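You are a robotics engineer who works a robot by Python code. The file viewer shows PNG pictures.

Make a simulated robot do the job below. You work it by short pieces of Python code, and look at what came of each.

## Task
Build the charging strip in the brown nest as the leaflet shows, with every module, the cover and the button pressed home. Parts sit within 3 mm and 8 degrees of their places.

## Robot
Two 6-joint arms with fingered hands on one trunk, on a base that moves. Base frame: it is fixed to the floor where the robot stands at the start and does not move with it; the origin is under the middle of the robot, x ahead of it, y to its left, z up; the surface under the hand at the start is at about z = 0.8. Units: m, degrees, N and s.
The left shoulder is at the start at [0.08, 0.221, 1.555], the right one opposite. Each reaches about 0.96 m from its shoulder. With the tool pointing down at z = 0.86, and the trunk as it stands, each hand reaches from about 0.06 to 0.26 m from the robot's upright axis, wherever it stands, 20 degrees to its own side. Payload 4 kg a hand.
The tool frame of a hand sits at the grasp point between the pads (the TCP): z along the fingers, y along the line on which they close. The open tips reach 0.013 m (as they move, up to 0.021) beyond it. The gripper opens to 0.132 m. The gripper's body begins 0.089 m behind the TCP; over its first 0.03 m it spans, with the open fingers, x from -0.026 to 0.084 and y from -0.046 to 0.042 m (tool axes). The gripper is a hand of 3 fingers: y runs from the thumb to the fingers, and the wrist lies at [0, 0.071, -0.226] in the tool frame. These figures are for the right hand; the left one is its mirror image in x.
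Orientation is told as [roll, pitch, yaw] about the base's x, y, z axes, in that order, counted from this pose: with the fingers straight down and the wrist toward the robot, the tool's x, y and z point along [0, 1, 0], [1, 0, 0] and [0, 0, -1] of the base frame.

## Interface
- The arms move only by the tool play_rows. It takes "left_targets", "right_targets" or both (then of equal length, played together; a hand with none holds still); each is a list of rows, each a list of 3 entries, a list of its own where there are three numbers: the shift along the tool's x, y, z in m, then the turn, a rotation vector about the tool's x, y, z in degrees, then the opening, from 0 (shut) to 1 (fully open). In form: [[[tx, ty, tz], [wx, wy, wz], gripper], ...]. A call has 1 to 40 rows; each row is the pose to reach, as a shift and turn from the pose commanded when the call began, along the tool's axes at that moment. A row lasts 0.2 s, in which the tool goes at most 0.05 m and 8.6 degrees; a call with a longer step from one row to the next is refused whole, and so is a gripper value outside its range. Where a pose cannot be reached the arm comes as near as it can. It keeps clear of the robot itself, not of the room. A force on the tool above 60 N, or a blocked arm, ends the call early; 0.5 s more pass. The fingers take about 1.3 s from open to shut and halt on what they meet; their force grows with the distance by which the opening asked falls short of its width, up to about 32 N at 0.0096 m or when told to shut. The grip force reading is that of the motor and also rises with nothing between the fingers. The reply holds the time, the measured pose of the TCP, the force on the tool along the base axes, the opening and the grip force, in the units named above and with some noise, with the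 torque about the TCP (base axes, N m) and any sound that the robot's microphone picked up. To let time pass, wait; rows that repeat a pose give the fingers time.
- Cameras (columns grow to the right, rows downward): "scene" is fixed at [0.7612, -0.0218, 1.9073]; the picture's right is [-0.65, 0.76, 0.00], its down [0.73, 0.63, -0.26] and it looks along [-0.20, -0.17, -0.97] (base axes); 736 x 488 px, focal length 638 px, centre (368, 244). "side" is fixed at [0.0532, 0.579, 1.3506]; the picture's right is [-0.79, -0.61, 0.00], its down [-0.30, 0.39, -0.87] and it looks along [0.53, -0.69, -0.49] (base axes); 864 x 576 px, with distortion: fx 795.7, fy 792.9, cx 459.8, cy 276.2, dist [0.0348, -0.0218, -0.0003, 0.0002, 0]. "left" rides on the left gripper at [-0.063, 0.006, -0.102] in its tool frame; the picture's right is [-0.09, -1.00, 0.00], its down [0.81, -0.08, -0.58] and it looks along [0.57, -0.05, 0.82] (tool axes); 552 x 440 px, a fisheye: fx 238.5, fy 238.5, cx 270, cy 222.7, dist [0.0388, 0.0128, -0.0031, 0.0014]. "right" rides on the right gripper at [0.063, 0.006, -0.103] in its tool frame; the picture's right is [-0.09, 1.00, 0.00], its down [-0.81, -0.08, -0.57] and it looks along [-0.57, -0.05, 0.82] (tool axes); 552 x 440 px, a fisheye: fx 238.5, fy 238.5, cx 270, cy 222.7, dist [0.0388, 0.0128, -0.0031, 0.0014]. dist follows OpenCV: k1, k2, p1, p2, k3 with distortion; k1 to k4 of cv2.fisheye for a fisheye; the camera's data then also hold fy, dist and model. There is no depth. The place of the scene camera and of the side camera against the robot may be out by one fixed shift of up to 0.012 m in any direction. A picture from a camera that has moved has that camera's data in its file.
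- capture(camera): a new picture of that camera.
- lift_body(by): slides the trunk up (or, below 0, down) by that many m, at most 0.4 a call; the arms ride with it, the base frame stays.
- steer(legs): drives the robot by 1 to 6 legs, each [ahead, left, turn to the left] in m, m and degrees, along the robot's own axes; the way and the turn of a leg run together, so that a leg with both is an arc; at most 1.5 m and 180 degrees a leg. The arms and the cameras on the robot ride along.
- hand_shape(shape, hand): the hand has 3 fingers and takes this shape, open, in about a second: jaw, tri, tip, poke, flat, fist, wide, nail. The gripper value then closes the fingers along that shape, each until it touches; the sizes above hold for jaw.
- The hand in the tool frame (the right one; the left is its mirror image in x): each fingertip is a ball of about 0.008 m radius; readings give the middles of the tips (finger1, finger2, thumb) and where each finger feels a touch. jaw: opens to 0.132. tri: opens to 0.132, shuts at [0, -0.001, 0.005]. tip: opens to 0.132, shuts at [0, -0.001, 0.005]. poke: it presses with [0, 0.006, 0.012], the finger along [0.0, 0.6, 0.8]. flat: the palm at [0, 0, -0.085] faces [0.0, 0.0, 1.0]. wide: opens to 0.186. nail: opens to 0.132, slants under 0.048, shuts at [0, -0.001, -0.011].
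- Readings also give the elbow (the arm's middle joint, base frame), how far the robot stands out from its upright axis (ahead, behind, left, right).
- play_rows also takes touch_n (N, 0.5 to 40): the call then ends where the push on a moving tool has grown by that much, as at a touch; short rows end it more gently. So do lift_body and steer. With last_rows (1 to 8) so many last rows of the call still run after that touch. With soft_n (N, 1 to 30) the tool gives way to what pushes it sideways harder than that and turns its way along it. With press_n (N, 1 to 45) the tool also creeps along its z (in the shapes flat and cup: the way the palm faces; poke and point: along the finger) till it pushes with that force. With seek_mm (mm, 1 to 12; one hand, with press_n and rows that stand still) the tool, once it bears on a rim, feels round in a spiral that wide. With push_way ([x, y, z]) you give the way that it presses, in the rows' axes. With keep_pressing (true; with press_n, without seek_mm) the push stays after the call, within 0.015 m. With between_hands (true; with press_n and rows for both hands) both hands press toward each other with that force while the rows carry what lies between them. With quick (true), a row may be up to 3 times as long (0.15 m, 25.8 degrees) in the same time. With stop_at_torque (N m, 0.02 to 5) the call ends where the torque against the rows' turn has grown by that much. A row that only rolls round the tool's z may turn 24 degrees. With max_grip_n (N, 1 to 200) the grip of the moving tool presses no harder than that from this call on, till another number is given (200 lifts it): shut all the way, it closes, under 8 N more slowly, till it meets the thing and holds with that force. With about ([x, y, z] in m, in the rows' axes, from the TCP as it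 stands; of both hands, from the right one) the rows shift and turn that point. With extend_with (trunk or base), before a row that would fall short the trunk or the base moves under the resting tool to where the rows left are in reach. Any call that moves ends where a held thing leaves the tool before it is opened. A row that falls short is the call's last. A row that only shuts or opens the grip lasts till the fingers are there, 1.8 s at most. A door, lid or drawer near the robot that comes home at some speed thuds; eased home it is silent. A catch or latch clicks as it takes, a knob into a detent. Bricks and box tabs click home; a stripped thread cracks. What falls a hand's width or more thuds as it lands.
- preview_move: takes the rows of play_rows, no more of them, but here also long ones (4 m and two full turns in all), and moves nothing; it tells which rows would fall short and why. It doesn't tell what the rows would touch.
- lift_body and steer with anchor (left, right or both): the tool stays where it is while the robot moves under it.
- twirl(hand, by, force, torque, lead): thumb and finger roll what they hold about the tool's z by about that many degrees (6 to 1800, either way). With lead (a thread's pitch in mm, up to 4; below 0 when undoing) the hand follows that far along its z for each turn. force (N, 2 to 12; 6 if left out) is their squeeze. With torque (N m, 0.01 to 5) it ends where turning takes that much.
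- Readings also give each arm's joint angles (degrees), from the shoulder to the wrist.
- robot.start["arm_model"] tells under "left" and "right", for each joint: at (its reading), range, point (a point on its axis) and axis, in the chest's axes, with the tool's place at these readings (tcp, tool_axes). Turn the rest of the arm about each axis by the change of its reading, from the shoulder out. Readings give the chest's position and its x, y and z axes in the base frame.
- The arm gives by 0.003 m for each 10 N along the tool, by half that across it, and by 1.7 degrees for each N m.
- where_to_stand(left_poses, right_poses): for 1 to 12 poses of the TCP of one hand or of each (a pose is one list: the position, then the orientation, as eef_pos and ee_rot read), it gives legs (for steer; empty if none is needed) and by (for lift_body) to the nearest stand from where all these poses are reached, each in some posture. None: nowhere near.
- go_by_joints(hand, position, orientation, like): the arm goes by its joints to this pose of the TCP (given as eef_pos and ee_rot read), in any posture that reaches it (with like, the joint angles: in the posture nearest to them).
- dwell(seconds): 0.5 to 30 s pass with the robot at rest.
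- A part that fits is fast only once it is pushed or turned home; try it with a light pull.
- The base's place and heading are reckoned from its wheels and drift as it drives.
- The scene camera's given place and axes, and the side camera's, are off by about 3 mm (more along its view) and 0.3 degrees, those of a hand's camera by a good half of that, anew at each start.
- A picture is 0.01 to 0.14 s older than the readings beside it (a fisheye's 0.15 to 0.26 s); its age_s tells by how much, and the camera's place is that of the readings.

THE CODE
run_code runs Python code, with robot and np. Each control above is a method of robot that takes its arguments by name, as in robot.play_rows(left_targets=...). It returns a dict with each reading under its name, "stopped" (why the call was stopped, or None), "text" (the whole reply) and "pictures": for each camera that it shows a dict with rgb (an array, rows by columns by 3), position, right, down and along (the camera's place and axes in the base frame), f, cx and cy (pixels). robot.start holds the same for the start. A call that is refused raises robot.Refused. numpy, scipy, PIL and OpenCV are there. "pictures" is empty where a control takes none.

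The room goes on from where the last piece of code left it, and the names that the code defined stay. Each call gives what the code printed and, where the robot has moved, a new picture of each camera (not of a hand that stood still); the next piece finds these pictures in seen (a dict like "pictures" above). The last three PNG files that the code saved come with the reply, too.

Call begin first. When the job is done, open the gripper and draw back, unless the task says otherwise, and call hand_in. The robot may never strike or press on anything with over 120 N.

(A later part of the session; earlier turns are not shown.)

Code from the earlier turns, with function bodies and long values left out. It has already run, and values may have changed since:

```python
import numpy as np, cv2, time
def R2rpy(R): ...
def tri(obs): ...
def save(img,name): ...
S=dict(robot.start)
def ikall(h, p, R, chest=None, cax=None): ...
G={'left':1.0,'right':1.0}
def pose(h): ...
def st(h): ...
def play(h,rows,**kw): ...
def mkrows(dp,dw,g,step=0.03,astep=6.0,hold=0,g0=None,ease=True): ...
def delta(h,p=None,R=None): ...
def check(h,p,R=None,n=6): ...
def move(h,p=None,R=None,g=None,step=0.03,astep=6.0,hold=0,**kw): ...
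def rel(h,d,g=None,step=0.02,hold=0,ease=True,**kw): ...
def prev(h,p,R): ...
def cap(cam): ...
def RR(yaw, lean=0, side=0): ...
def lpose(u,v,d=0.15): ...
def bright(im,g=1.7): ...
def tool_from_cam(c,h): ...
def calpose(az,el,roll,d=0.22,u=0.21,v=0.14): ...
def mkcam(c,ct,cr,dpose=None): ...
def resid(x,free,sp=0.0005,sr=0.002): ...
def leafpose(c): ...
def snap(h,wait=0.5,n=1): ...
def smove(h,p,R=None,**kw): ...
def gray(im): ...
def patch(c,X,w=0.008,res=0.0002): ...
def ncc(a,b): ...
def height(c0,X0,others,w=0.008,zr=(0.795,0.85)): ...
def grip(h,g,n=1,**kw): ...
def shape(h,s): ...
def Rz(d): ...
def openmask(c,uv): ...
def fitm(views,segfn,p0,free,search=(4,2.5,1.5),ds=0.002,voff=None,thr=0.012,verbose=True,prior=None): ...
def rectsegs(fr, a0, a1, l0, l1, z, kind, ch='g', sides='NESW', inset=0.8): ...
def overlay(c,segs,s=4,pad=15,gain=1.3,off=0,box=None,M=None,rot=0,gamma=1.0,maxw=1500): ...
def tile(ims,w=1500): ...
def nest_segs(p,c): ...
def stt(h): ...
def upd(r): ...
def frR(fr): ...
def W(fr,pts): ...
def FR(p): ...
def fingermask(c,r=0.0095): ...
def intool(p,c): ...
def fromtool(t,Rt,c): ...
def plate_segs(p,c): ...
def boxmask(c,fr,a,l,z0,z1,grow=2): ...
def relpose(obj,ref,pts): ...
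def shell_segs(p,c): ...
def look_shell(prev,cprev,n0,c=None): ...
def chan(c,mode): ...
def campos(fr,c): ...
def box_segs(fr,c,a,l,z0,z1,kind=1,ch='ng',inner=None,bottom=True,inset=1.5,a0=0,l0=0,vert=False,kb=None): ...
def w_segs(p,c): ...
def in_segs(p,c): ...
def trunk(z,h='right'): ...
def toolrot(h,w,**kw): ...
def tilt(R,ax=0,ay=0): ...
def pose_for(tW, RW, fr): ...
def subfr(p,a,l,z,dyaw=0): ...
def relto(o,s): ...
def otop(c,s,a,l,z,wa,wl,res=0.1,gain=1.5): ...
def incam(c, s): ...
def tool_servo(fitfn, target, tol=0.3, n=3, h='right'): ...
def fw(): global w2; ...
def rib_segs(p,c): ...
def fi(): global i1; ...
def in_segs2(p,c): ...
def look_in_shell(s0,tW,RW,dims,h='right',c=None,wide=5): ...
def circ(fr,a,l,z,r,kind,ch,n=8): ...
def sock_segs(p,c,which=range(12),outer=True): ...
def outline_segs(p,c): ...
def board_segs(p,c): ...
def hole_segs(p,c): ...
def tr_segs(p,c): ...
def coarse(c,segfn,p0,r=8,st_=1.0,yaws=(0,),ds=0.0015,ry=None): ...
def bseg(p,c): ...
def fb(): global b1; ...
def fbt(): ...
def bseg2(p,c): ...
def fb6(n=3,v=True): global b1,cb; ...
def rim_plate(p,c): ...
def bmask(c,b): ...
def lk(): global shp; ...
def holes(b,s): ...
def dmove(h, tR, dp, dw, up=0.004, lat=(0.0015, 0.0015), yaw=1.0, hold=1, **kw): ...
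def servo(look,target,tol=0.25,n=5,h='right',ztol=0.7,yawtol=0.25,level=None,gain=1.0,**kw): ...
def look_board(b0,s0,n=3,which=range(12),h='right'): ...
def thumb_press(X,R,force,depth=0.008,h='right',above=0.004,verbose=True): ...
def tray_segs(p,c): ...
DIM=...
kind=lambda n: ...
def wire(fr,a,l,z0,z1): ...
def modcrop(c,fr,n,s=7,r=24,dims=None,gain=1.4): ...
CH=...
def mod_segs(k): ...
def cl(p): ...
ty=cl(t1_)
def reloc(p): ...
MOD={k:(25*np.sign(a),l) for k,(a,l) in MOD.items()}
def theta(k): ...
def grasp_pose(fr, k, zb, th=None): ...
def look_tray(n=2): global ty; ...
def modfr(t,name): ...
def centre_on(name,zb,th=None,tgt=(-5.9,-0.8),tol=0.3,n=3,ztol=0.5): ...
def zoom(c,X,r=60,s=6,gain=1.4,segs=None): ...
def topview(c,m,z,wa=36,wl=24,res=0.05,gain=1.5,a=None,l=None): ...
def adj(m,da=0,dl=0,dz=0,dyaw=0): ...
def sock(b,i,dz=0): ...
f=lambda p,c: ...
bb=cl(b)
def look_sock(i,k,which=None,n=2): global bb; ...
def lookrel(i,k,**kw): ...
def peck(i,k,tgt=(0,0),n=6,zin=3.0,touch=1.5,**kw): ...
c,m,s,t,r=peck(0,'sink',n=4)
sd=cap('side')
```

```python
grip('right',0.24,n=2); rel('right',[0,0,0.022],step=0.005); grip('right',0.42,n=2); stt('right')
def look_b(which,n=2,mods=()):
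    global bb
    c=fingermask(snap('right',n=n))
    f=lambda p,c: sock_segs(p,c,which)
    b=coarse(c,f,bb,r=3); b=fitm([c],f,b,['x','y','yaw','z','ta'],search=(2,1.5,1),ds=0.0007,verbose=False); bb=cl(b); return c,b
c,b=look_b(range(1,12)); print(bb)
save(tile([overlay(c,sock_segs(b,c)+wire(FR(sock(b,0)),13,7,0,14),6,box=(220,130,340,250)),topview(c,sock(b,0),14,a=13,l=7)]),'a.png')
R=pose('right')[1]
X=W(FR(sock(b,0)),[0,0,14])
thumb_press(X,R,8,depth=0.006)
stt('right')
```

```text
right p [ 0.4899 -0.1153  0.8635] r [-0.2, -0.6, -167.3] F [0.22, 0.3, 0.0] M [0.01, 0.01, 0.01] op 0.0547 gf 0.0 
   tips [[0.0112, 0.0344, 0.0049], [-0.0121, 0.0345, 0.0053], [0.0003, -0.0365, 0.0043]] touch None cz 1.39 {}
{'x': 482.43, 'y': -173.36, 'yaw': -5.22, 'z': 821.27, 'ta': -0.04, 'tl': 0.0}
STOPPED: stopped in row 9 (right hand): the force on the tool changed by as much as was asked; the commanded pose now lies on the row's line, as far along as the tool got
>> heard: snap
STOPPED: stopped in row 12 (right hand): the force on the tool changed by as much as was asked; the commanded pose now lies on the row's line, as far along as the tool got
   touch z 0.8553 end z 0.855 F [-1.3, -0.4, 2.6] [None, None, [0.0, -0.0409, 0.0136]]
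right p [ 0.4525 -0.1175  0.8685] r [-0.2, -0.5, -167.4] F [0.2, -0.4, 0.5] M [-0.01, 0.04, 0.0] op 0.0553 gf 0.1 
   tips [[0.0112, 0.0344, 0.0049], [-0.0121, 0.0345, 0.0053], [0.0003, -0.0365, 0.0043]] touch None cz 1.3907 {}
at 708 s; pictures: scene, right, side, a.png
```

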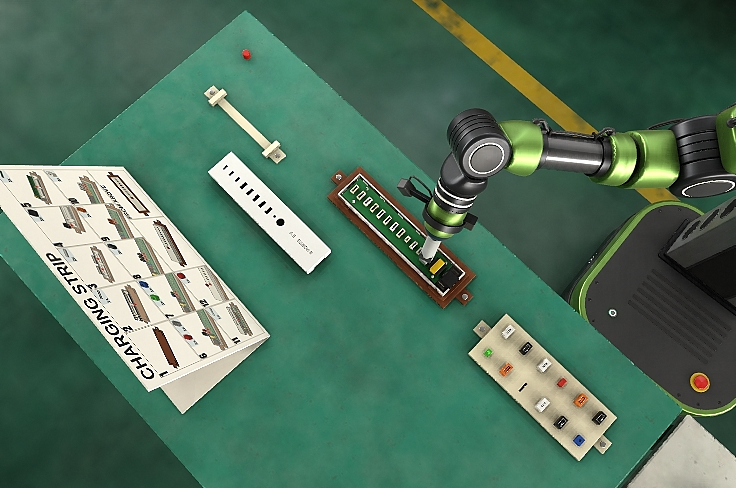

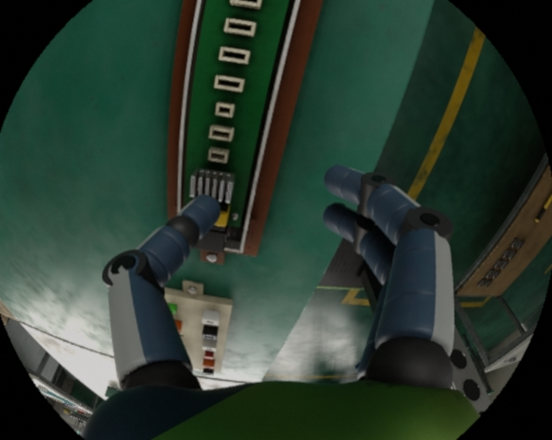

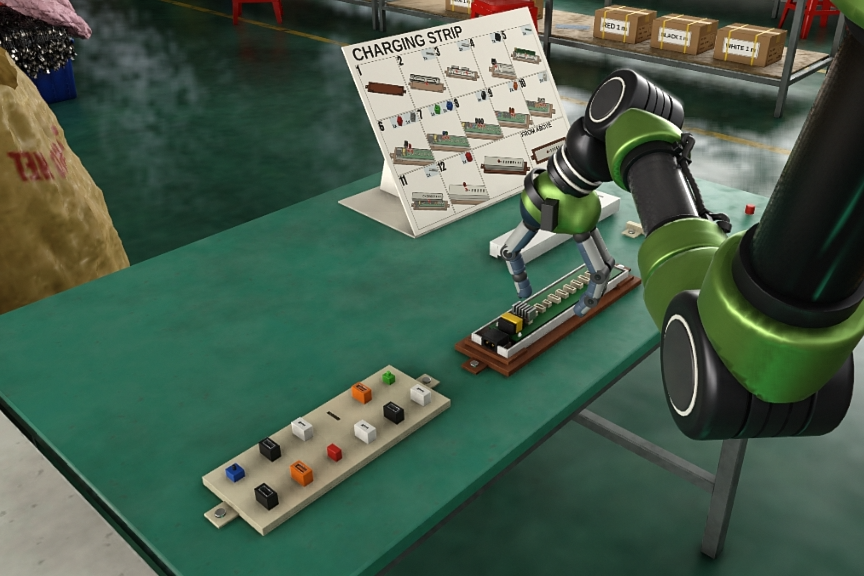

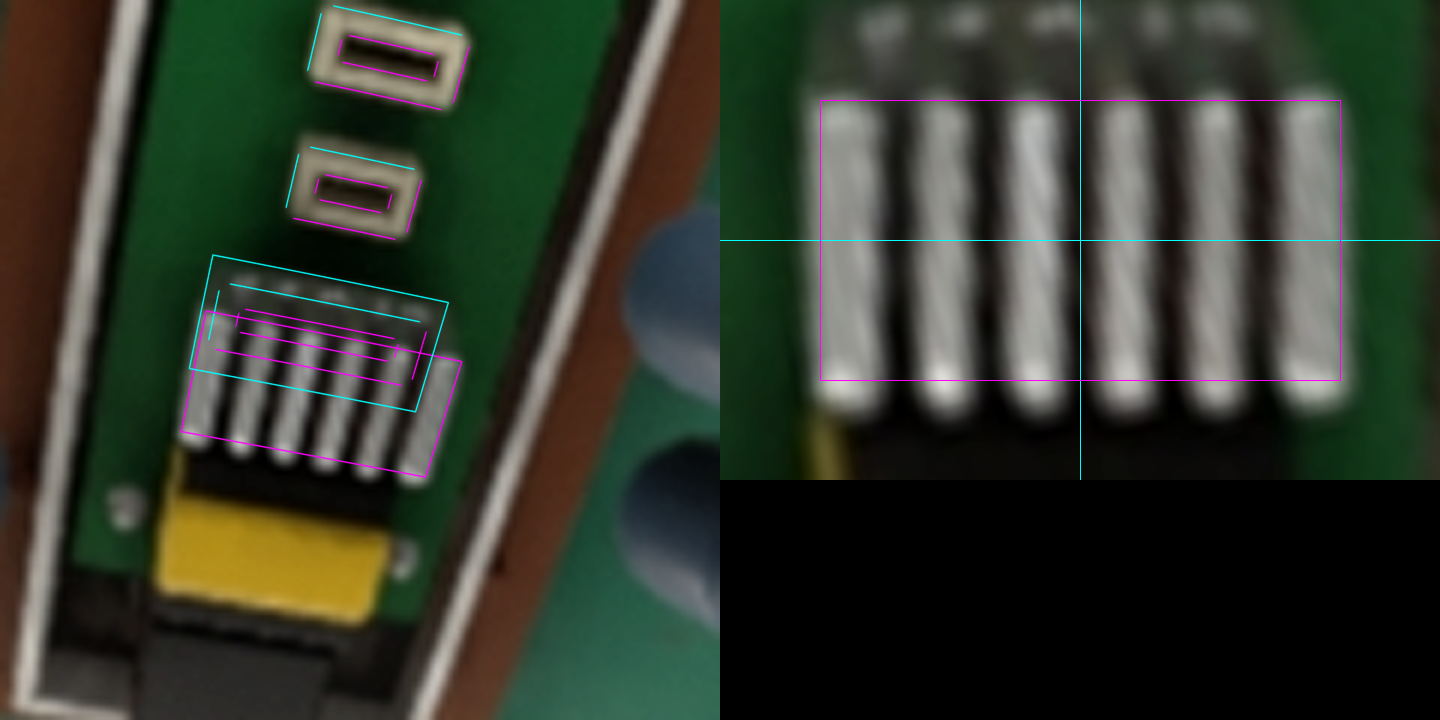

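```python
def goto_mod(name,zb,g,th=None,hover=12):
    k=kind(name); fr=subfr(ty,*MOD[name],0); p,R=grasp_pose(fr,k,zb,th)
    p0=pose('right')[0]
    if p0[2]<0.875: rel('right',[0,0,0.878-p0[2]],step=0.012)
    print('q',check('right',p,R))
    smove('right',np.r_[p[:2],0.878],R,g=g,step=0.035); smove('right',p+[0,0,(hover+2)/1000],R,step=0.01,hold=1)
    c,t,m=centre_on(name,zb+hover,th,n=1)
    return c,t,m
c,t,m=goto_mod('red',10.2,0.17)
stt('right')
mf=fitm([c],mod_segs('red'),{**m,'a':7,'l':3.5,'h':11},['x','y','yaw','a','l','h'],search=(2,1.5,1),ds=0.0005); print(relto(mf,m))
X=W(FR(m),[0,0,5])
save(tile([zoom(c,X,r=30,s=12,segs=wire(FR(m),7,3.5,0,11)),topview(c,m,11,a=7,l=3.5)]),'a.png')
sd=cap('side'); save(zoom(sd,X,r=60,s=7),'b.png')
```

```text
q (array([  7.5,  -2.3,   0. , 104.8,  20.9, -68.1, 147.3]), 5.66397653379745e-13)
  in tool [-7.46 -1.79 29.71] dyaw -0.21 tray {'x': 533.68, 'y': 174.6, 'yaw': -5.16, 'z': 809.89, 'W': 48.2, 'L': 122.31} tp [0.5119 0.1892 0.8396]
  in tool [-5.09 -0.34 26.27] dyaw 0.26 tray {'x': 533.59, 'y': 172.71, 'yaw': -5.15, 'z': 810.82, 'W': 48.2, 'L': 122.31} tp [0.5122 0.1901 0.8371]
right p [0.5122 0.1901 0.8371] r [0.1, -0.2, -157.9] F [0.4, -0.1, 0.4] M [0.02, -0.03, 0.02] op 0.0224 gf 0.1 
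   tips [[0.0124, 0.0194, 0.005], [-0.0128, 0.0187, 0.005], [0.0003, -0.0203, 0.0037]] touch None cz 1.3892 {}
{'x': 510.35, 'y': 195.11, 'yaw': -5.44, 'a': 6.58, 'l': 3.74, 'h': 10.58} n [115] med 0.12 
(array([-0.1575,  0.227 ,  0.    ]), array([ 0.    ,  0.    , -0.2921]))
at 717 s; pictures: scene, right, side, a.png, b.png
```

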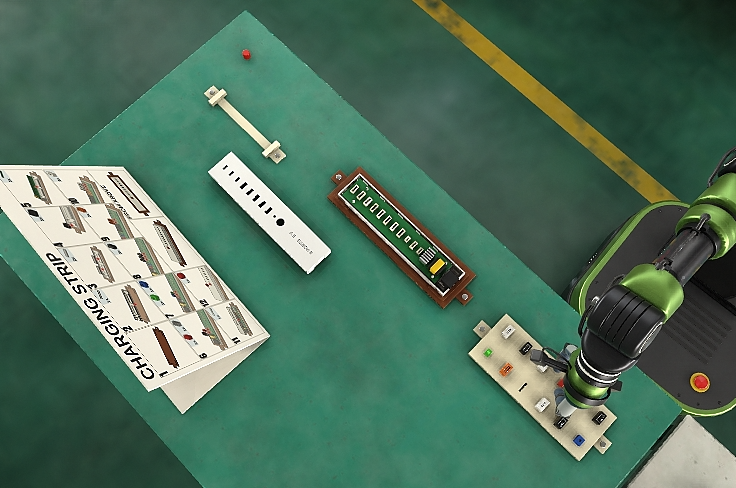

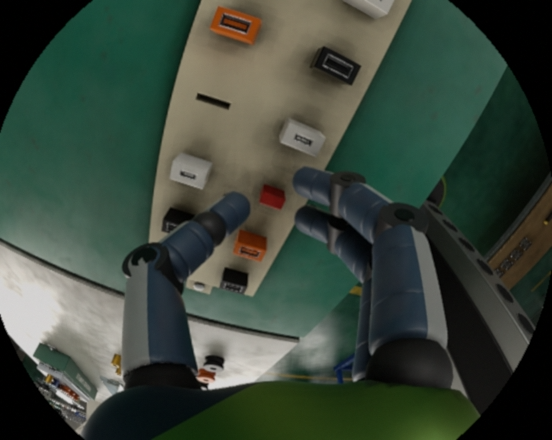

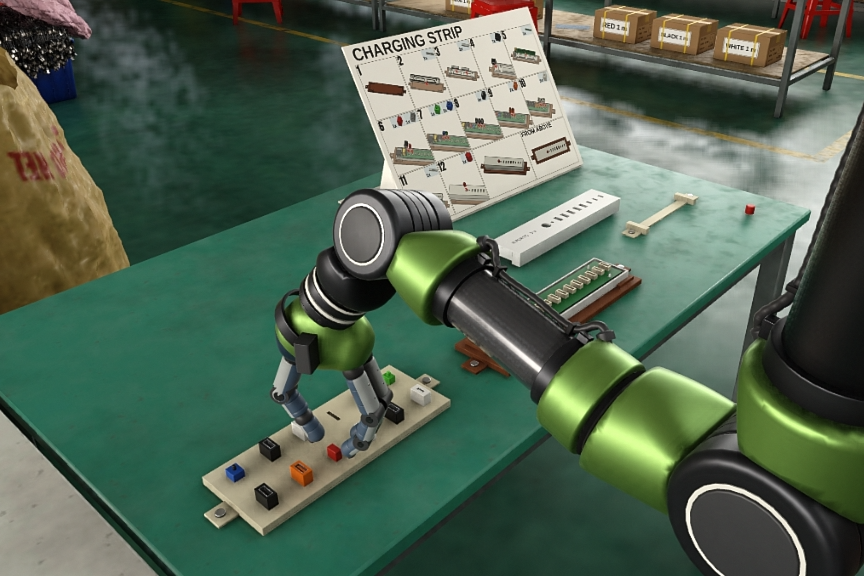

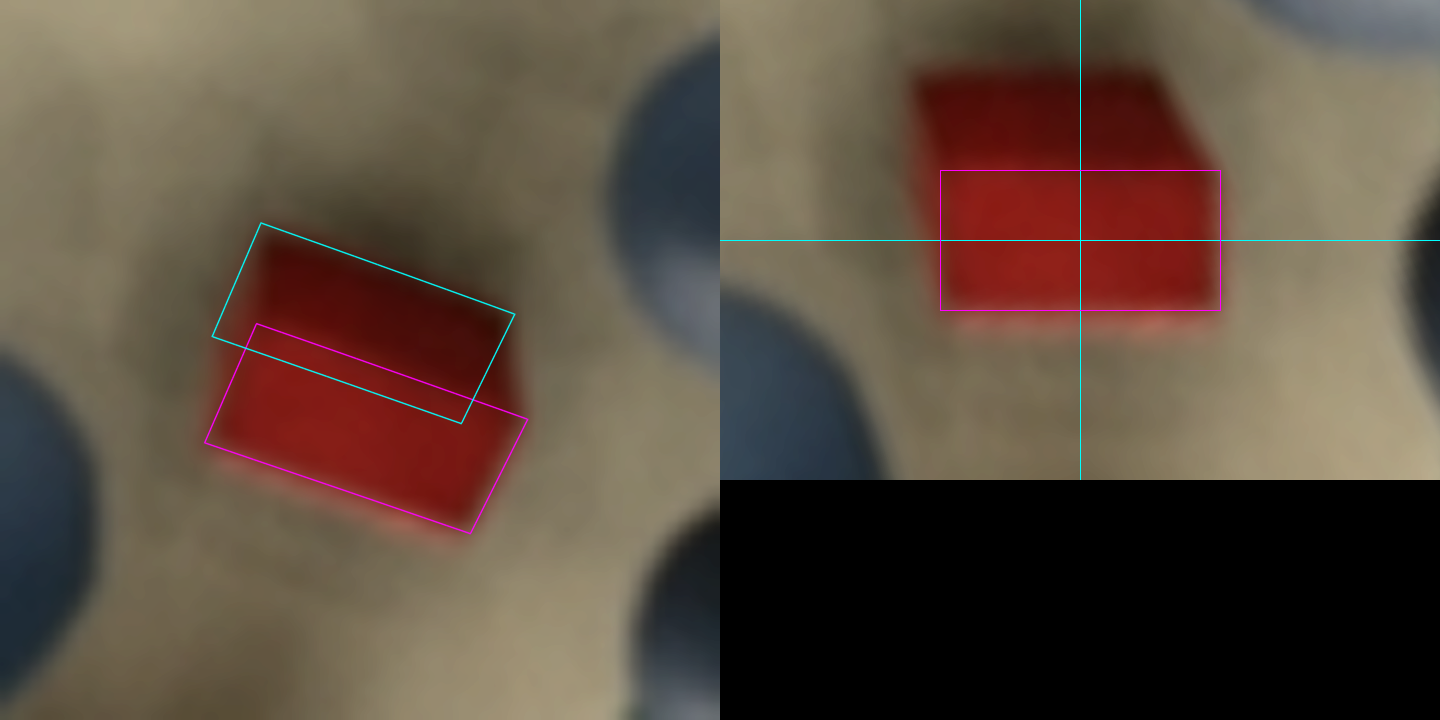

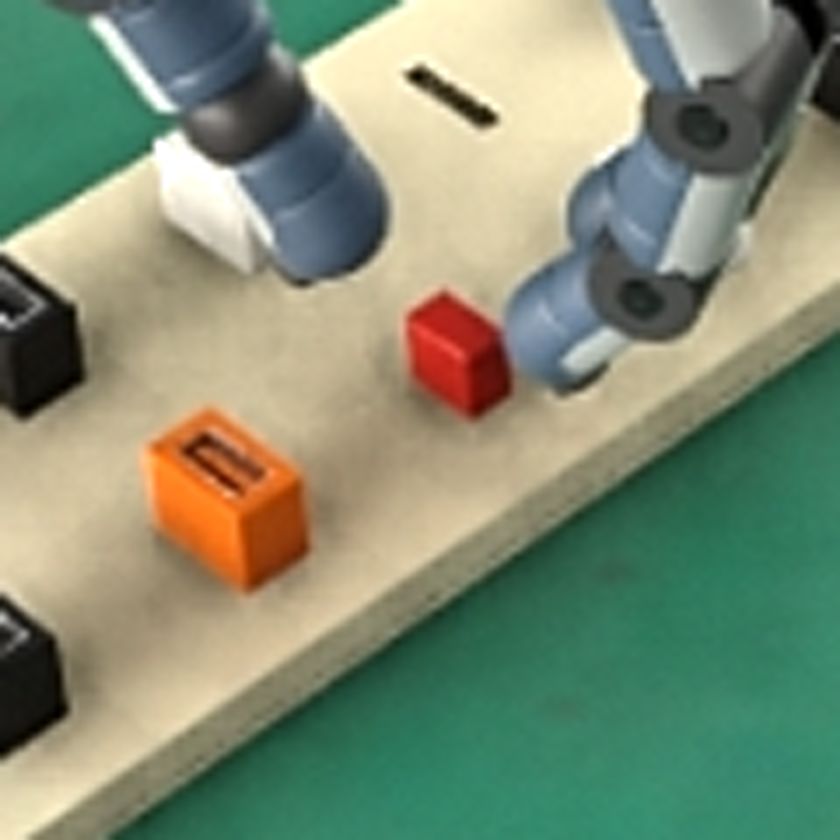

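```python
DIM['red']=(7,4,11)
def theta(k): return np.degrees(np.arcsin(12/(2*DIM[k][0]+14)))
def g_contact(k): return 0.17+(np.sqrt((2*DIM[k][0]+15.3)**2-144)-39.3)/132
def fine_on(name,zb,th=None,tgt=(-5.9,0.0),tol=0.5,n=5,ztol=0.6):
    k=kind(name); th=theta(k) if th is None else th
    for i in range(n+1):
        c,t=look_tray(); m=modfr(t,name); tt,Rt=intool(m,c); tt*=1000
        e=tt-np.array([tgt[0],tgt[1],4.5+zb]); dy=(m['yaw']+180+th-R2rpy(c['tR'])[2]+180)%360-180
        print('  in tool',tt.round(2),'dyaw',round(dy,2),'tp',c['tp'])
        if (np.abs(e[:2]).max()<tol and abs(e[2])<ztol and abs(dy)<1) or i==n: return c,t,m
        if abs(e[2])<ztol*0.6: e[2]=0
        big=np.abs(e).max()>1.5
        d=c['tR']@e/1000*(1 if big else 0.7); w=np.array([0,0,dy if abs(dy)>0.6 else 0]); N=max(1,int(np.ceil(np.abs(e).max()/1.5)))
        rows=[[list(map(float,c['tR'].T@d*(j+1)/N)),list(map(float,c['tR'].T@w*(j+1)/N)),float(G['right'])] for j in range(N)]
        play('right',rows+rows[-1:],touch_n=2.5)
c,t,m=fine_on('red',10.3)
c_pre,m_pre=c,m
gc=g_contact('red'); print(gc)
for g in (gc+0.02,gc-0.01,gc-0.045):
    grip('right',g,n=2); upd(robot.dwell(seconds=0.5)); print(round(g,3)); stt('right')
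c_g,t_g=look_tray(3); m_g=modfr(t_g,'red'); tW,RW=intool(m_g,c_g); print(tW*1000)
rel('right',[0,0,0.004],step=0.001,ease=False,hold=1); stt('right')
c,t=look_tray(3); m=fromtool(tW,RW,c)
X=W(FR(m),[0,0,5])
save(tile([topview(c_pre,m_pre,11,a=7,l=4),topview(c_g,m_g,11,a=7,l=4),topview(c,m,11,a=7,l=4)]),'a.png')
sd=cap('side'); save(zoom(sd,X,r=50,s=8),'b.png')
```

```text
in tool [-5.1  -0.34 26.33] dyaw -1.85 tp [0.5122 0.1901 0.8371]
  in tool [-9.78 -1.46 14.88] dyaw -0.05 tp [0.5119 0.1889 0.8259]
  in tool [-1.31  1.46 15.04] dyaw -0.03 tp [0.5116 0.1943 0.8256]
  in tool [-2.24  2.18 15.05] dyaw -0.02 tp [0.512  0.1896 0.825 ]
  in tool [-6.2  -0.02 14.97] dyaw -0.04 tp [0.5129 0.1859 0.8248]
0.07477231631651216
0.095
right p [0.5129 0.1859 0.8249] r [0.1, 0.0, -159.8] F [-0.08, 0.39, 0.61] M [-0.02, 0.02, -0.02] op 0.0126 gf 0.1 
   tips [[0.0121, 0.0141, 0.005], [-0.0131, 0.0141, 0.0054], [0.0009, -0.0154, 0.0041]] touch None cz 1.3892 {}
0.065
right p [0.5128 0.1859 0.8249] r [0.1, 0.0, -159.8] F [0.02, 0.9, 0.16] M [-0.01, 0.01, 0.02] op 0.0097 gf 6.4 
   tips [[0.0113, 0.0081, 0.0029], [-0.0118, 0.0138, 0.0068], [-0.0001, -0.0116, 0.003]] touch [None, [-0.0087, 0.0078, 0.0048], [-0.0029, -0.0043, 0.0032]] cz 1.3892 {}
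0.03
right p [0.5129 0.186  0.8248] r [0.1, 0.0, -159.8] F [-0.34, 0.19, 0.31] M [-0.01, 0.01, 0.03] op 0.0081 gf 10.5 
   tips [[0.0116, 0.0047, 0.0014], [-0.0129, 0.0121, 0.0055], [0.0002, -0.0112, 0.0036]] touch [None, [-0.0095, 0.0078, 0.0054], [-0.0033, -0.0052, 0.0043]] cz 1.3892 {}
[-5.9543  0.0959 14.9896]
right p [0.5107 0.1853 0.8281] r [0.1, 0.0, -159.8] F [0.5, 0.3, -0.8] M [0.01, -0.02, -0.02] op 0.0081 gf 9.7 
   tips [[0.0116, 0.0047, 0.0014], [-0.0129, 0.0121, 0.0055], [0.0002, -0.0112, 0.0036]] touch [None, [-0.0092, 0.0076, 0.0049], [-0.0025, -0.0054, 0.0044]] cz 1.3892 {}
at 732 s; pictures: scene, right, side, a.png, b.png
```

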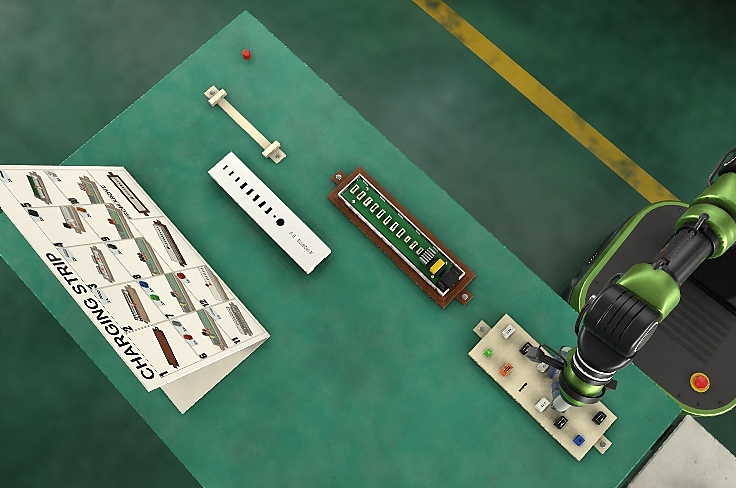

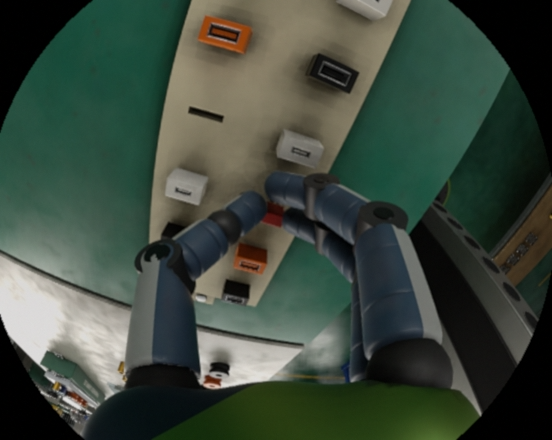

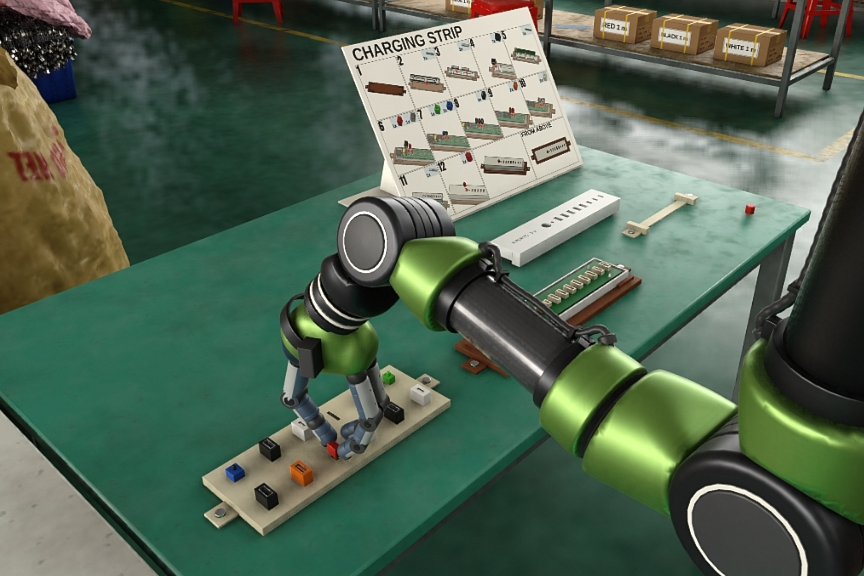

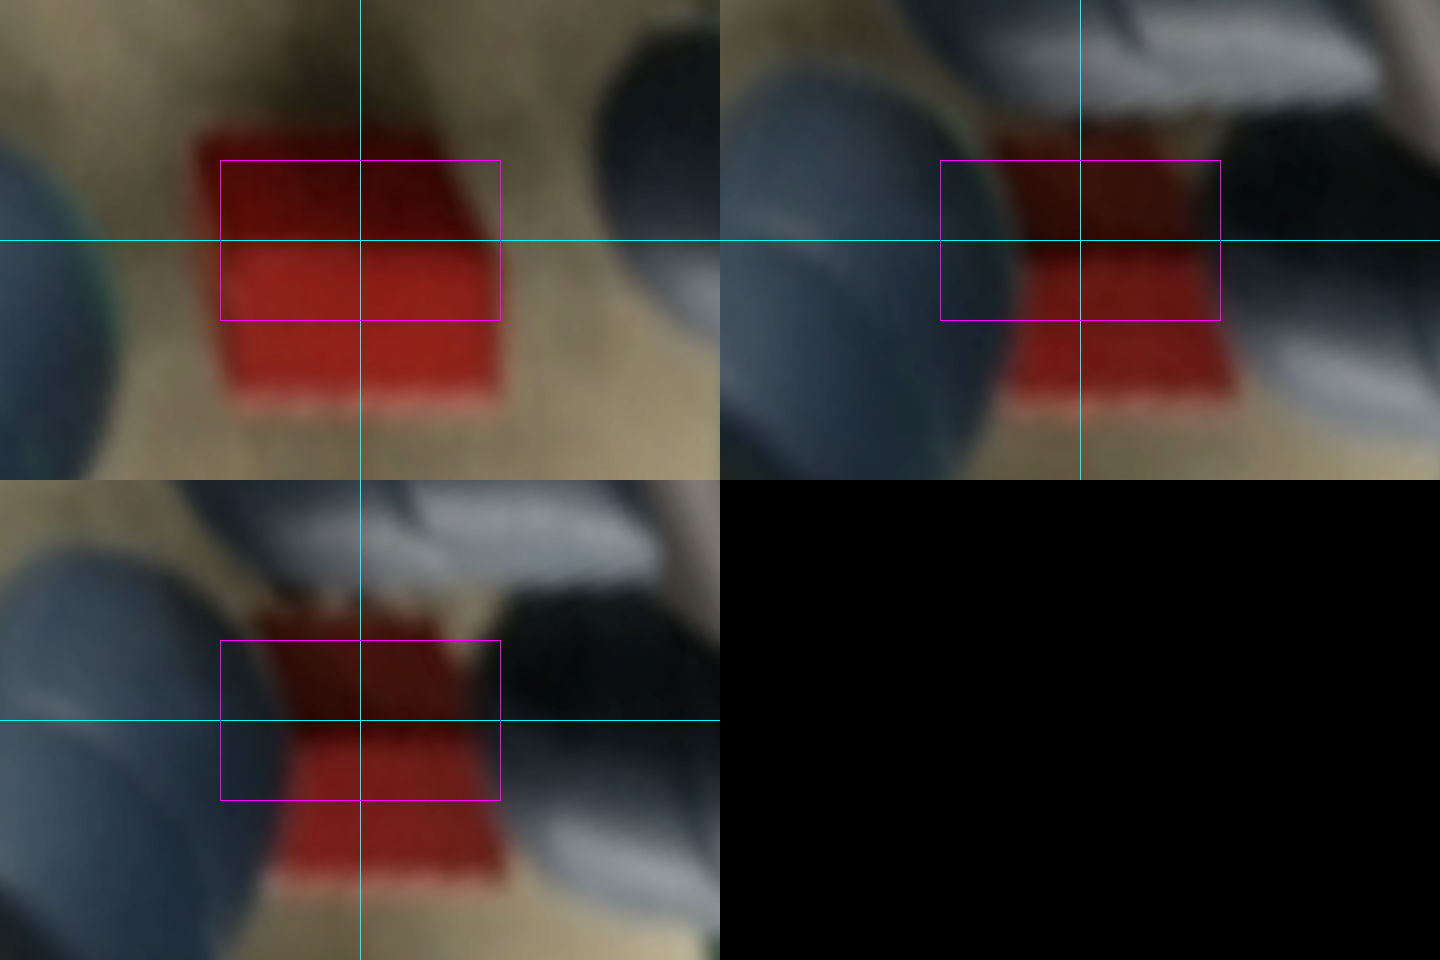

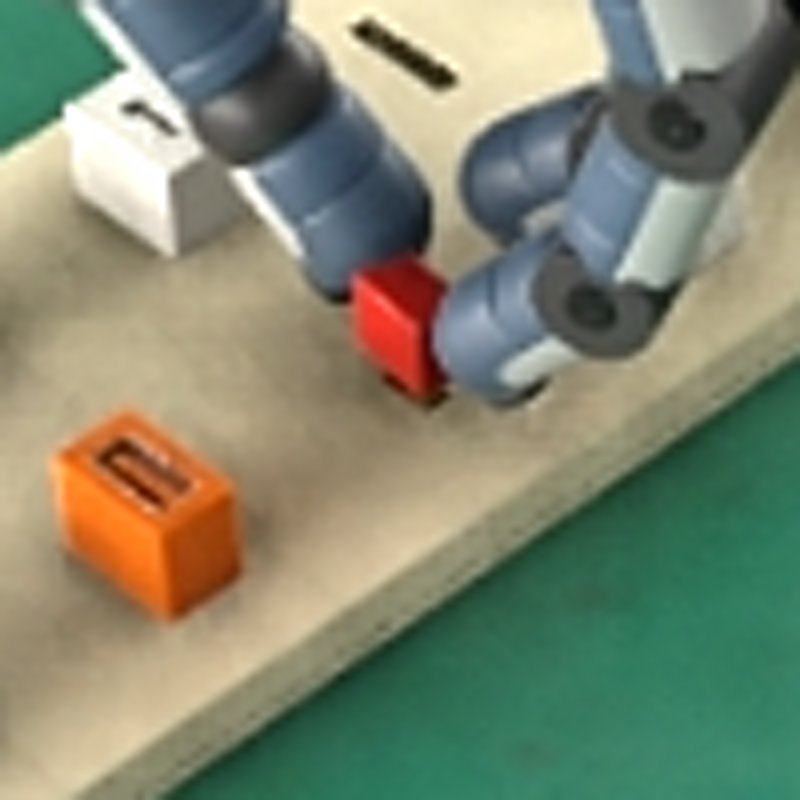

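```python
rel('right',[0,0,-0.004],step=0.0008,ease=False,touch_n=2); stt('right')
grip('right',0.08,n=2); grip('right',0.17,n=2)
def look_mod(name,n=2,m0=None,r=5,verbose=False):
    # tray gives height and yaw; the module itself gives its place
    k=kind(name); c=fingermask(snap('right',n=n),r=0.0085)
    t=coarse(c,tray_segs,ty,r=3,ry=0.01); t=fitm([c],tray_segs,t,['x','yaw','z'],search=(3,2,1.5),verbose=False)
    m=modfr(t,name); f=mod_segs(k)
    m=coarse(c,f,m,r=r,st_=0.7,ds=0.0007); m=fitm([c],f,m,['x','y'],search=(2,1.5,1),ds=0.0005,verbose=verbose)
    return c,t,m
c,t,m=look_mod('red',3,verbose=True); print(cl(t),relto(m,t),intool(m,c)[0]*1000)
X=W(FR(m),[0,0,5])
save(tile([zoom(c,X,r=30,s=12,segs=mod_segs('red')(m,c)),topview(c,m,11,a=7,l=4)]),'a.png')
```

```text
right p [0.5127 0.1855 0.8245] r [0.1, 0.0, -159.8] F [-0.8, 0.0, 0.0] M [0.0, 0.0, -0.01] op 0.0076 gf 10.1 
   tips [[0.0116, 0.0047, 0.0014], [-0.0129, 0.0121, 0.0055], [0.0, -0.0119, 0.0033]] touch [None, [-0.009, 0.0072, 0.005], [-0.002, -0.0057, 0.0039]] cz 1.3892 {}
{'x': 510.5, 'y': 195.85} n [83] med 0.31 
{'x': 533.8, 'y': 172.42, 'yaw': -5.22, 'z': 809.34, 'W': 48.2, 'L': 122.31} (array([-25.3349,  21.2176,   0.    ]), array([0., 0., 0.])) [-10.733   -1.4284  15.0607]
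at 736 s; pictures: scene, right, side, a.png
```

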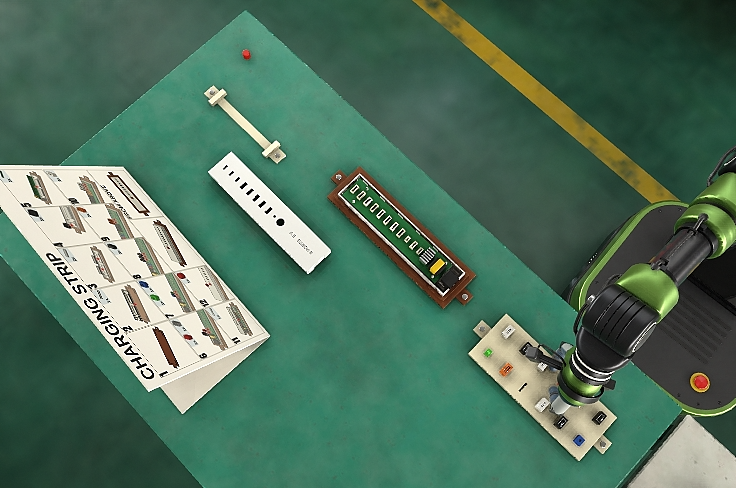

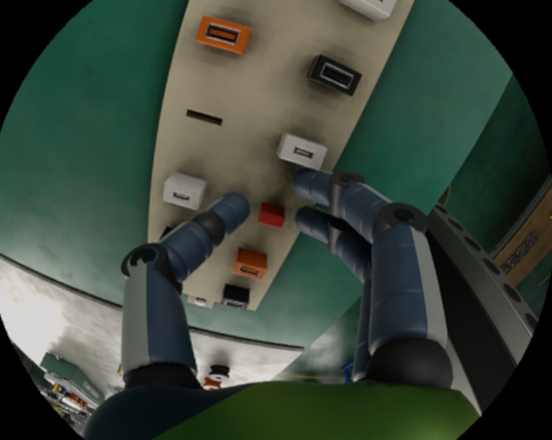

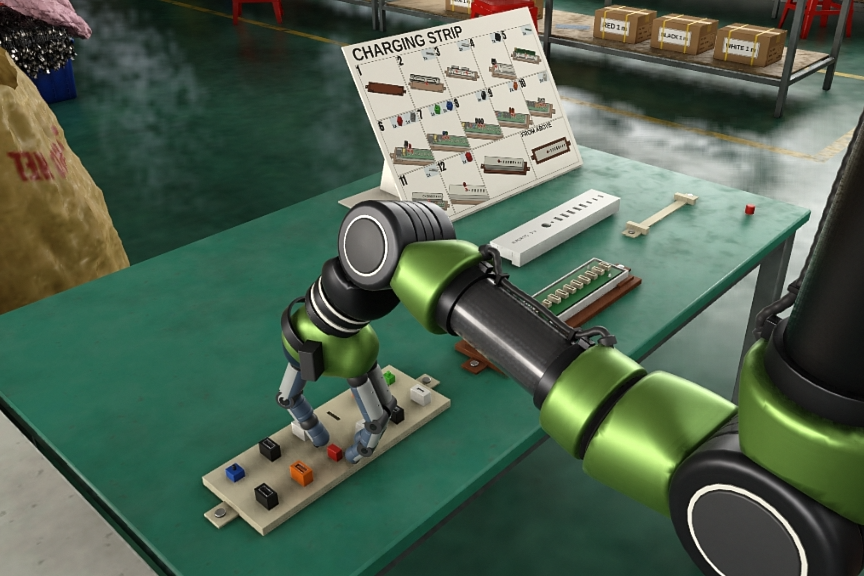

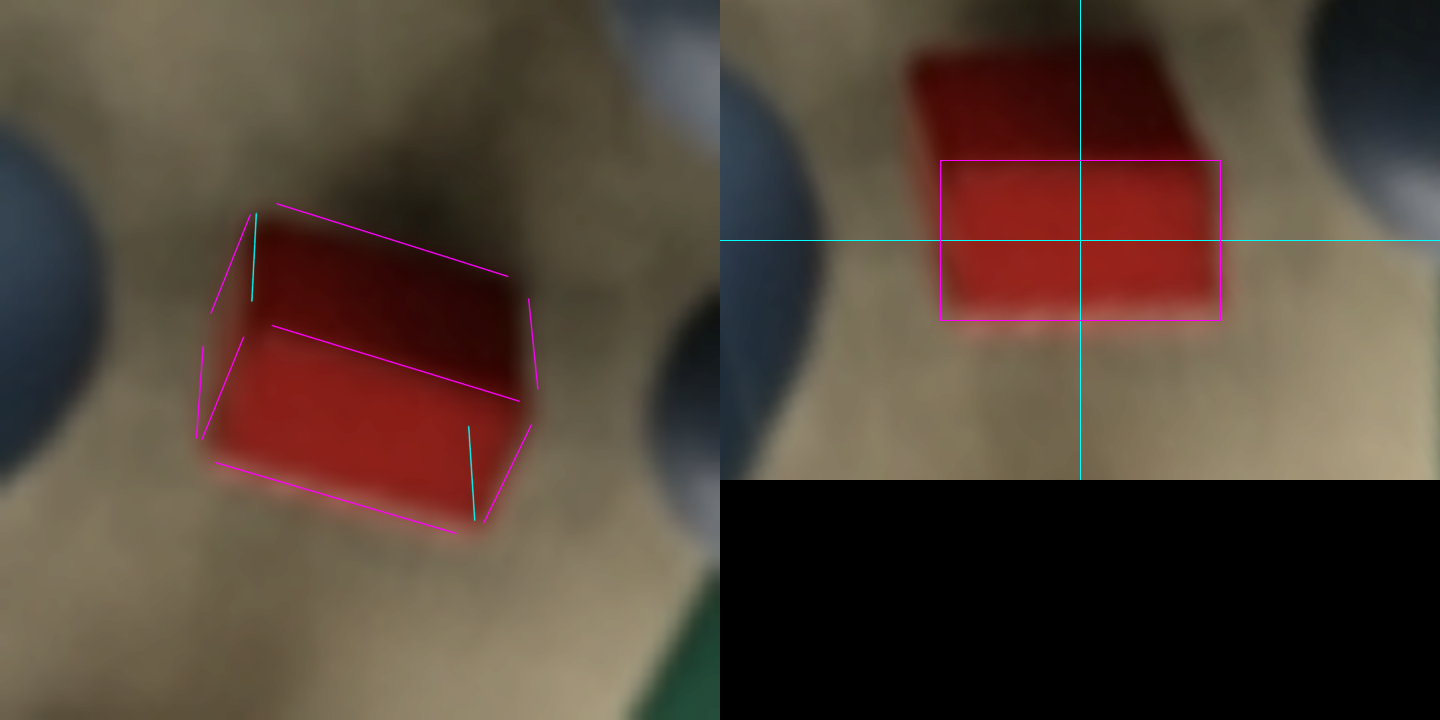

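```python
def nudge(d,w=(0,0,0),tR=None,step=1.5,touch_n=2.5,hold=1):
    tR=pose('right')[1] if tR is None else tR; d=np.array(d,float); w=np.array(w,float)
    N=max(1,int(np.ceil(np.abs(d).max()*1000/step)),int(np.ceil(np.abs(w).max()/3)))
    rows=[[list(map(float,tR.T@d*(j+1)/N)),list(map(float,tR.T@w*(j+1)/N)),float(G['right'])] for j in range(N)]
    kw={'touch_n':touch_n} if touch_n else {}
    return play('right',rows+rows[-1:]*hold,**kw)
def fine_on(name,zb,th=None,tgt=(-6.0,0.0),tol=0.5,n=5,ztol=0.6):
    k=kind(name); th=theta(k) if th is None else th
    for i in range(n+1):
        c,t,m=look_mod(name); tt,Rt=intool(m,c); tt*=1000
        e=tt-np.array([tgt[0],tgt[1],4.5+zb]); dy=(m['yaw']+180+th-R2rpy(c['tR'])[2]+180)%360-180
        print('  in tool',tt.round(2),'dyaw',round(dy,2),'tp',c['tp'],'in tray',relto(m,t)[0].round(1),m['_n'],round(m['_e'],2))
        if (np.abs(e[:2]).max()<tol and abs(e[2])<ztol and abs(dy)<1) or i==n: return c,t,m
        if abs(e[2])<ztol*0.6: e[2]=0
        big=np.abs(e).max()>1.5
        nudge(c['tR']@e/1000*(1 if big else 0.7),[0,0,dy if abs(dy)>0.6 else 0],c['tR'])
c,t,m=fine_on('red',10.2)
c_pre,m_pre=c,m
for g in (gc+0.02,gc-0.03):
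    grip('right',g,n=2); upd(robot.dwell(seconds=0.5)); print(round(g,3)); stt('right')
c_g=fingermask(snap('right',n=3)); tW,RW=intool(m_pre,c_pre); m_g=fromtool(tW,RW,c_g); print(tW*1000)
rel('right',[0,0,0.010],step=0.001,ease=False,hold=1); stt('right')
c=fingermask(snap('right',n=3)); m=fromtool(tW,RW,c)
X=W(FR(m),[0,0,5])
save(tile([topview(c_pre,m_pre,11,a=7,l=4),topview(c_g,m_g,11,a=7,l=4),topview(c,m,11,a=7,l=4)]),'a.png')
sd=cap('side'); save(zoom(sd,X,r=50,s=8),'b.png')
```

```text
in tool [-10.78  -1.51  15.07] dyaw -0.03 tp [0.5129 0.1853 0.8245] in tray [-25.3  21.3   0. ] 90 0.39
  in tool [-5.87  0.64 14.51] dyaw -0.04 tp [0.5125 0.1901 0.8249] in tray [-25.8  20.7   0. ] 90 0.36
  in tool [-6.27  0.03 14.08] dyaw -0.04 tp [0.5119 0.1896 0.8244] in tray [-26.   20.8   0. ] 87 0.31
  in tool [-6.03 -0.06 14.75] dyaw -0.04 tp [0.5121 0.1898 0.825 ] in tray [-25.6  20.8   0. ] 87 0.4
0.095
right p [0.5121 0.1898 0.825 ] r [0.1, 0.0, -159.8] F [0.37, 0.0, 0.0] M [-0.03, -0.04, 0.0] op 0.012 gf 0.0 
   tips [[0.0122, 0.0135, 0.005], [-0.0121, 0.0146, 0.0055], [0.0, -0.015, 0.0043]] touch None cz 1.3892 {}
0.045
right p [0.5122 0.1898 0.8251] r [0.1, 0.0, -159.8] F [0.91, 0.0, 0.1] M [0.02, -0.03, 0.03] op 0.0086 gf 9.6 
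   tips [[0.0123, 0.005, 0.0014], [-0.0119, 0.013, 0.0052], [-0.0002, -0.0095, 0.0025]] touch [None, [-0.009, 0.0095, 0.004], [-0.004, -0.0042, 0.0038]] cz 1.3892 {}
[-6.0259 -0.0621 14.7535]
right p [0.5091 0.1888 0.8352] r [0.1, 0.0, -159.8] F [0.7, -0.2, 0.3] M [0.0, 0.02, -0.02] op 0.0073 gf 5.2 
   tips [[0.0122, 0.0073, 0.0037], [-0.0117, 0.0122, 0.005], [-0.0005, -0.0118, 0.0035]] touch [None, [-0.009, 0.0078, 0.0048], [-0.0027, -0.0058, 0.0047]] cz 1.3892 {}
at 747 s; pictures: scene, right, side, a.png, b.png
```

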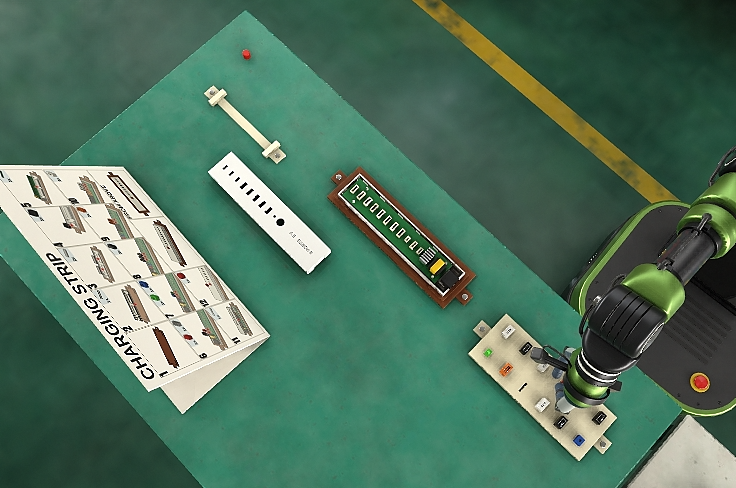

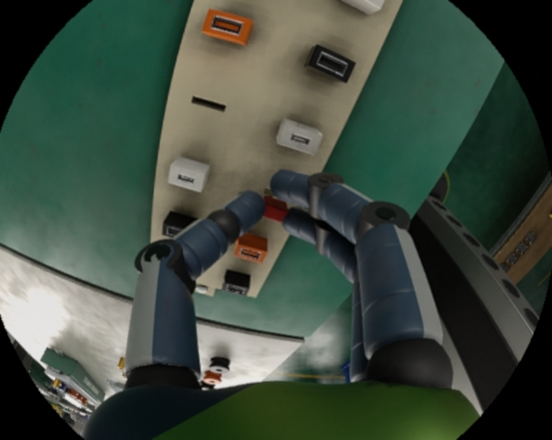

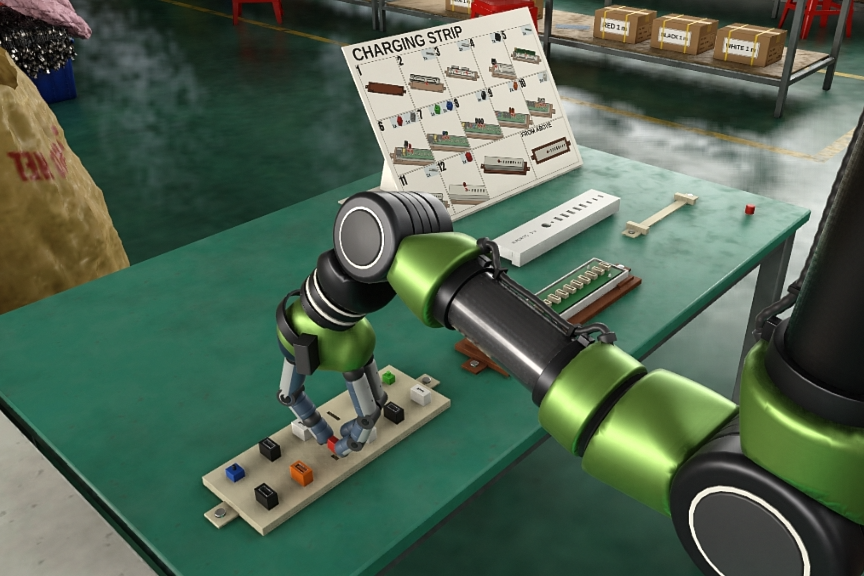

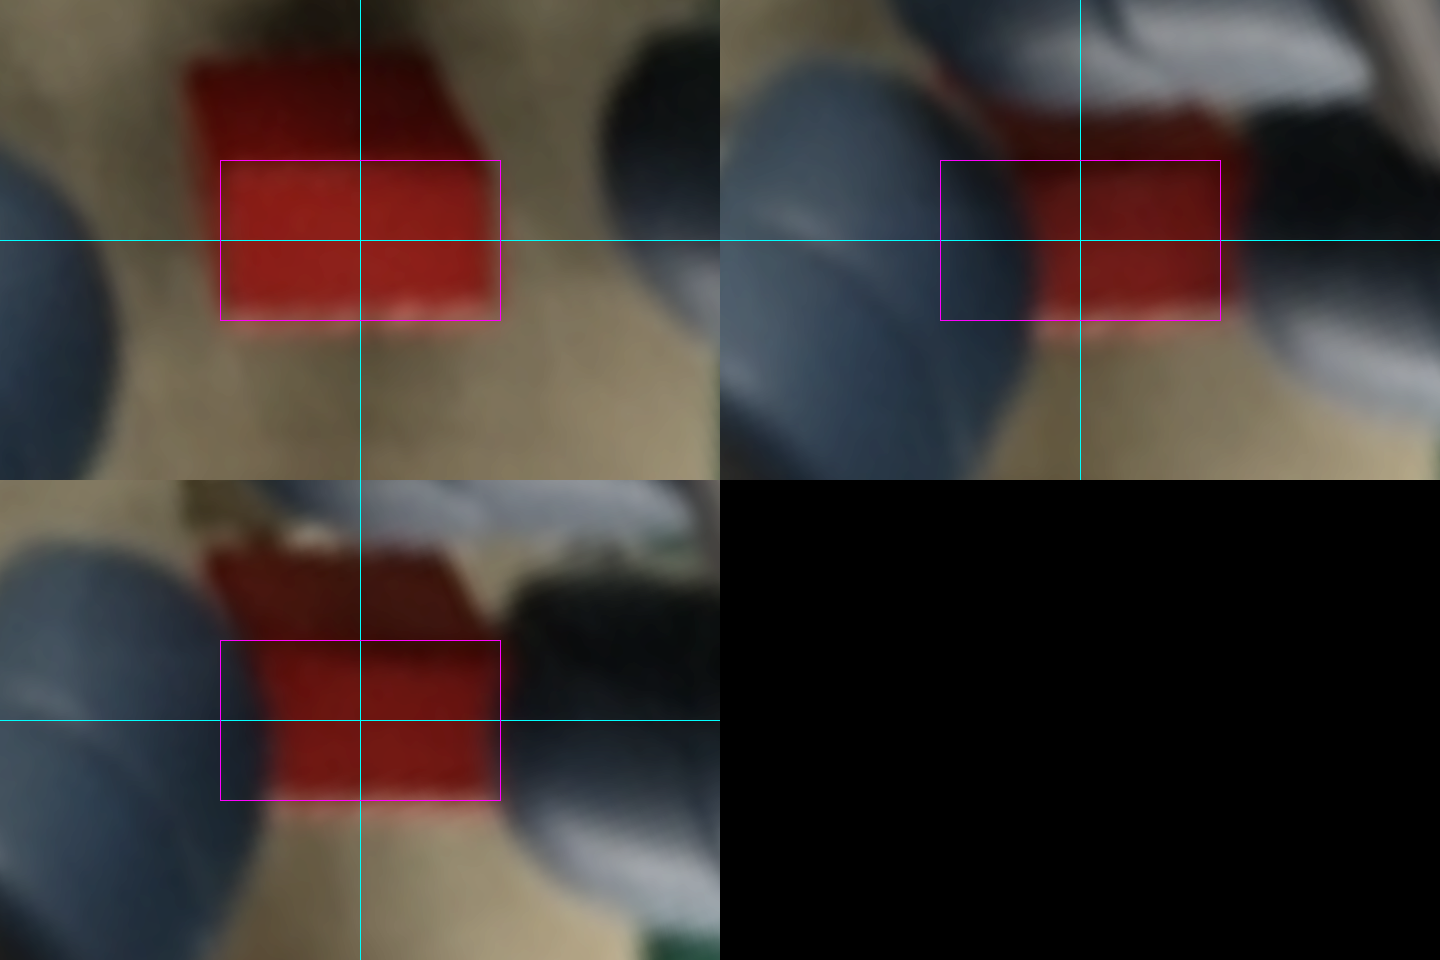

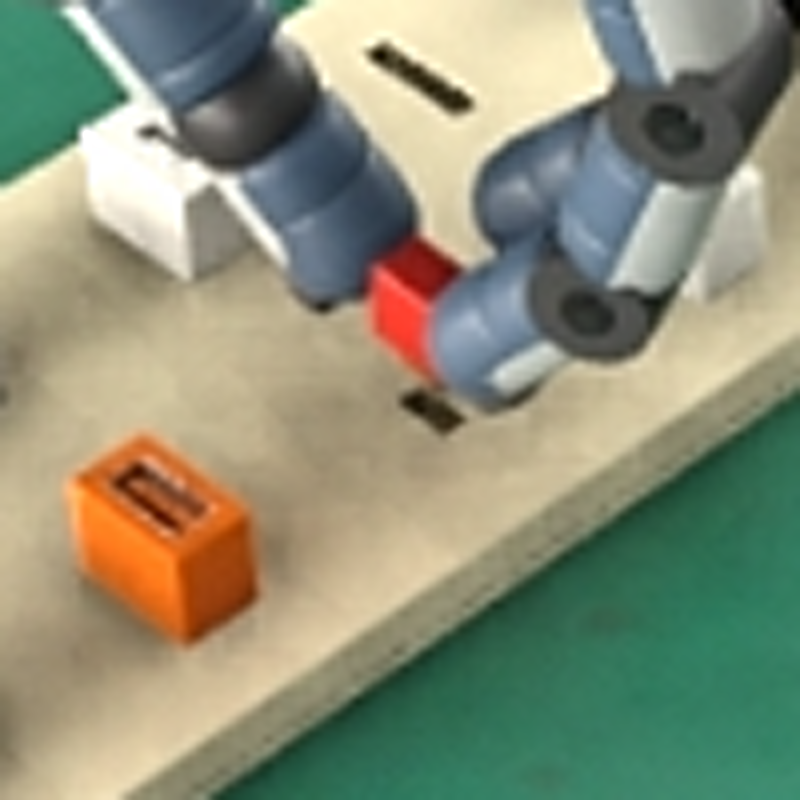

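```python
def hand_segs(k):
    def f(p,c):
        fr=FR(p); a,l,h=[p.get(q,d) for q,d in zip('alh',DIM[k])]; ch=CH[k]; cp=campos(fr,c); s=[]
        ins=max(2.5,a*0.3)
        s+=rectsegs(fr,-a,a,-l,l,h,1,ch,sides='N',inset=ins)+rectsegs(fr,-a,a,-l,l,0,1,ch,sides='S',inset=1.5)
        s+=rectsegs(fr,-a,a,-l,l,h,1,'g' if k in('white',) else (1,1,1),sides='S',inset=ins) if k!='black' else []
        # right-hand (−a) upright front edge, its lower half
        A,B=W(fr,[-a,-l,1.0]),W(fr,[-a,-l,h*0.55]); s.append((A,B,0,ch))
        return s
    return f
def fit_hand(c,k,m,ref=None,free=('x','y','yaw','ta')):
    c2=dict(c); c2['mask']=np.zeros(c['rgb'].shape[:2],bool)
    return fitm([c2],hand_segs(k),{**m,'ta':m.get('ta',0),'tl':m.get('tl',0)},list(free),search=(2.5,1.5,1),ds=0.0004,verbose=False)
f0=fit_hand(c_pre,'red',m_pre); f1=fit_hand(c,'red',m)
print(relto(f0,m_pre),f0['_n'],f0['_e']); print(relto(f1,m),f1['_n'],f1['_e'])
save(tile([zoom(c_pre,W(FR(m_pre),[0,0,5]),r=25,s=14,segs=hand_segs('red')(f0,c_pre)),zoom(c,X,r=25,s=14,segs=hand_segs('red')(f1,c))]),'a.png')
```

```text
(array([0.6394, 0.4386, 0.    ]), array([2.4548, 0.    , 2.7392])) 83 0.16700037941012186
(array([-0.2468,  1.0815, -0.0001]), array([ 0.0574, -0.0008, -2.0926])) 61 0.16304390674573024
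at 747 s; pictures: a.png
```

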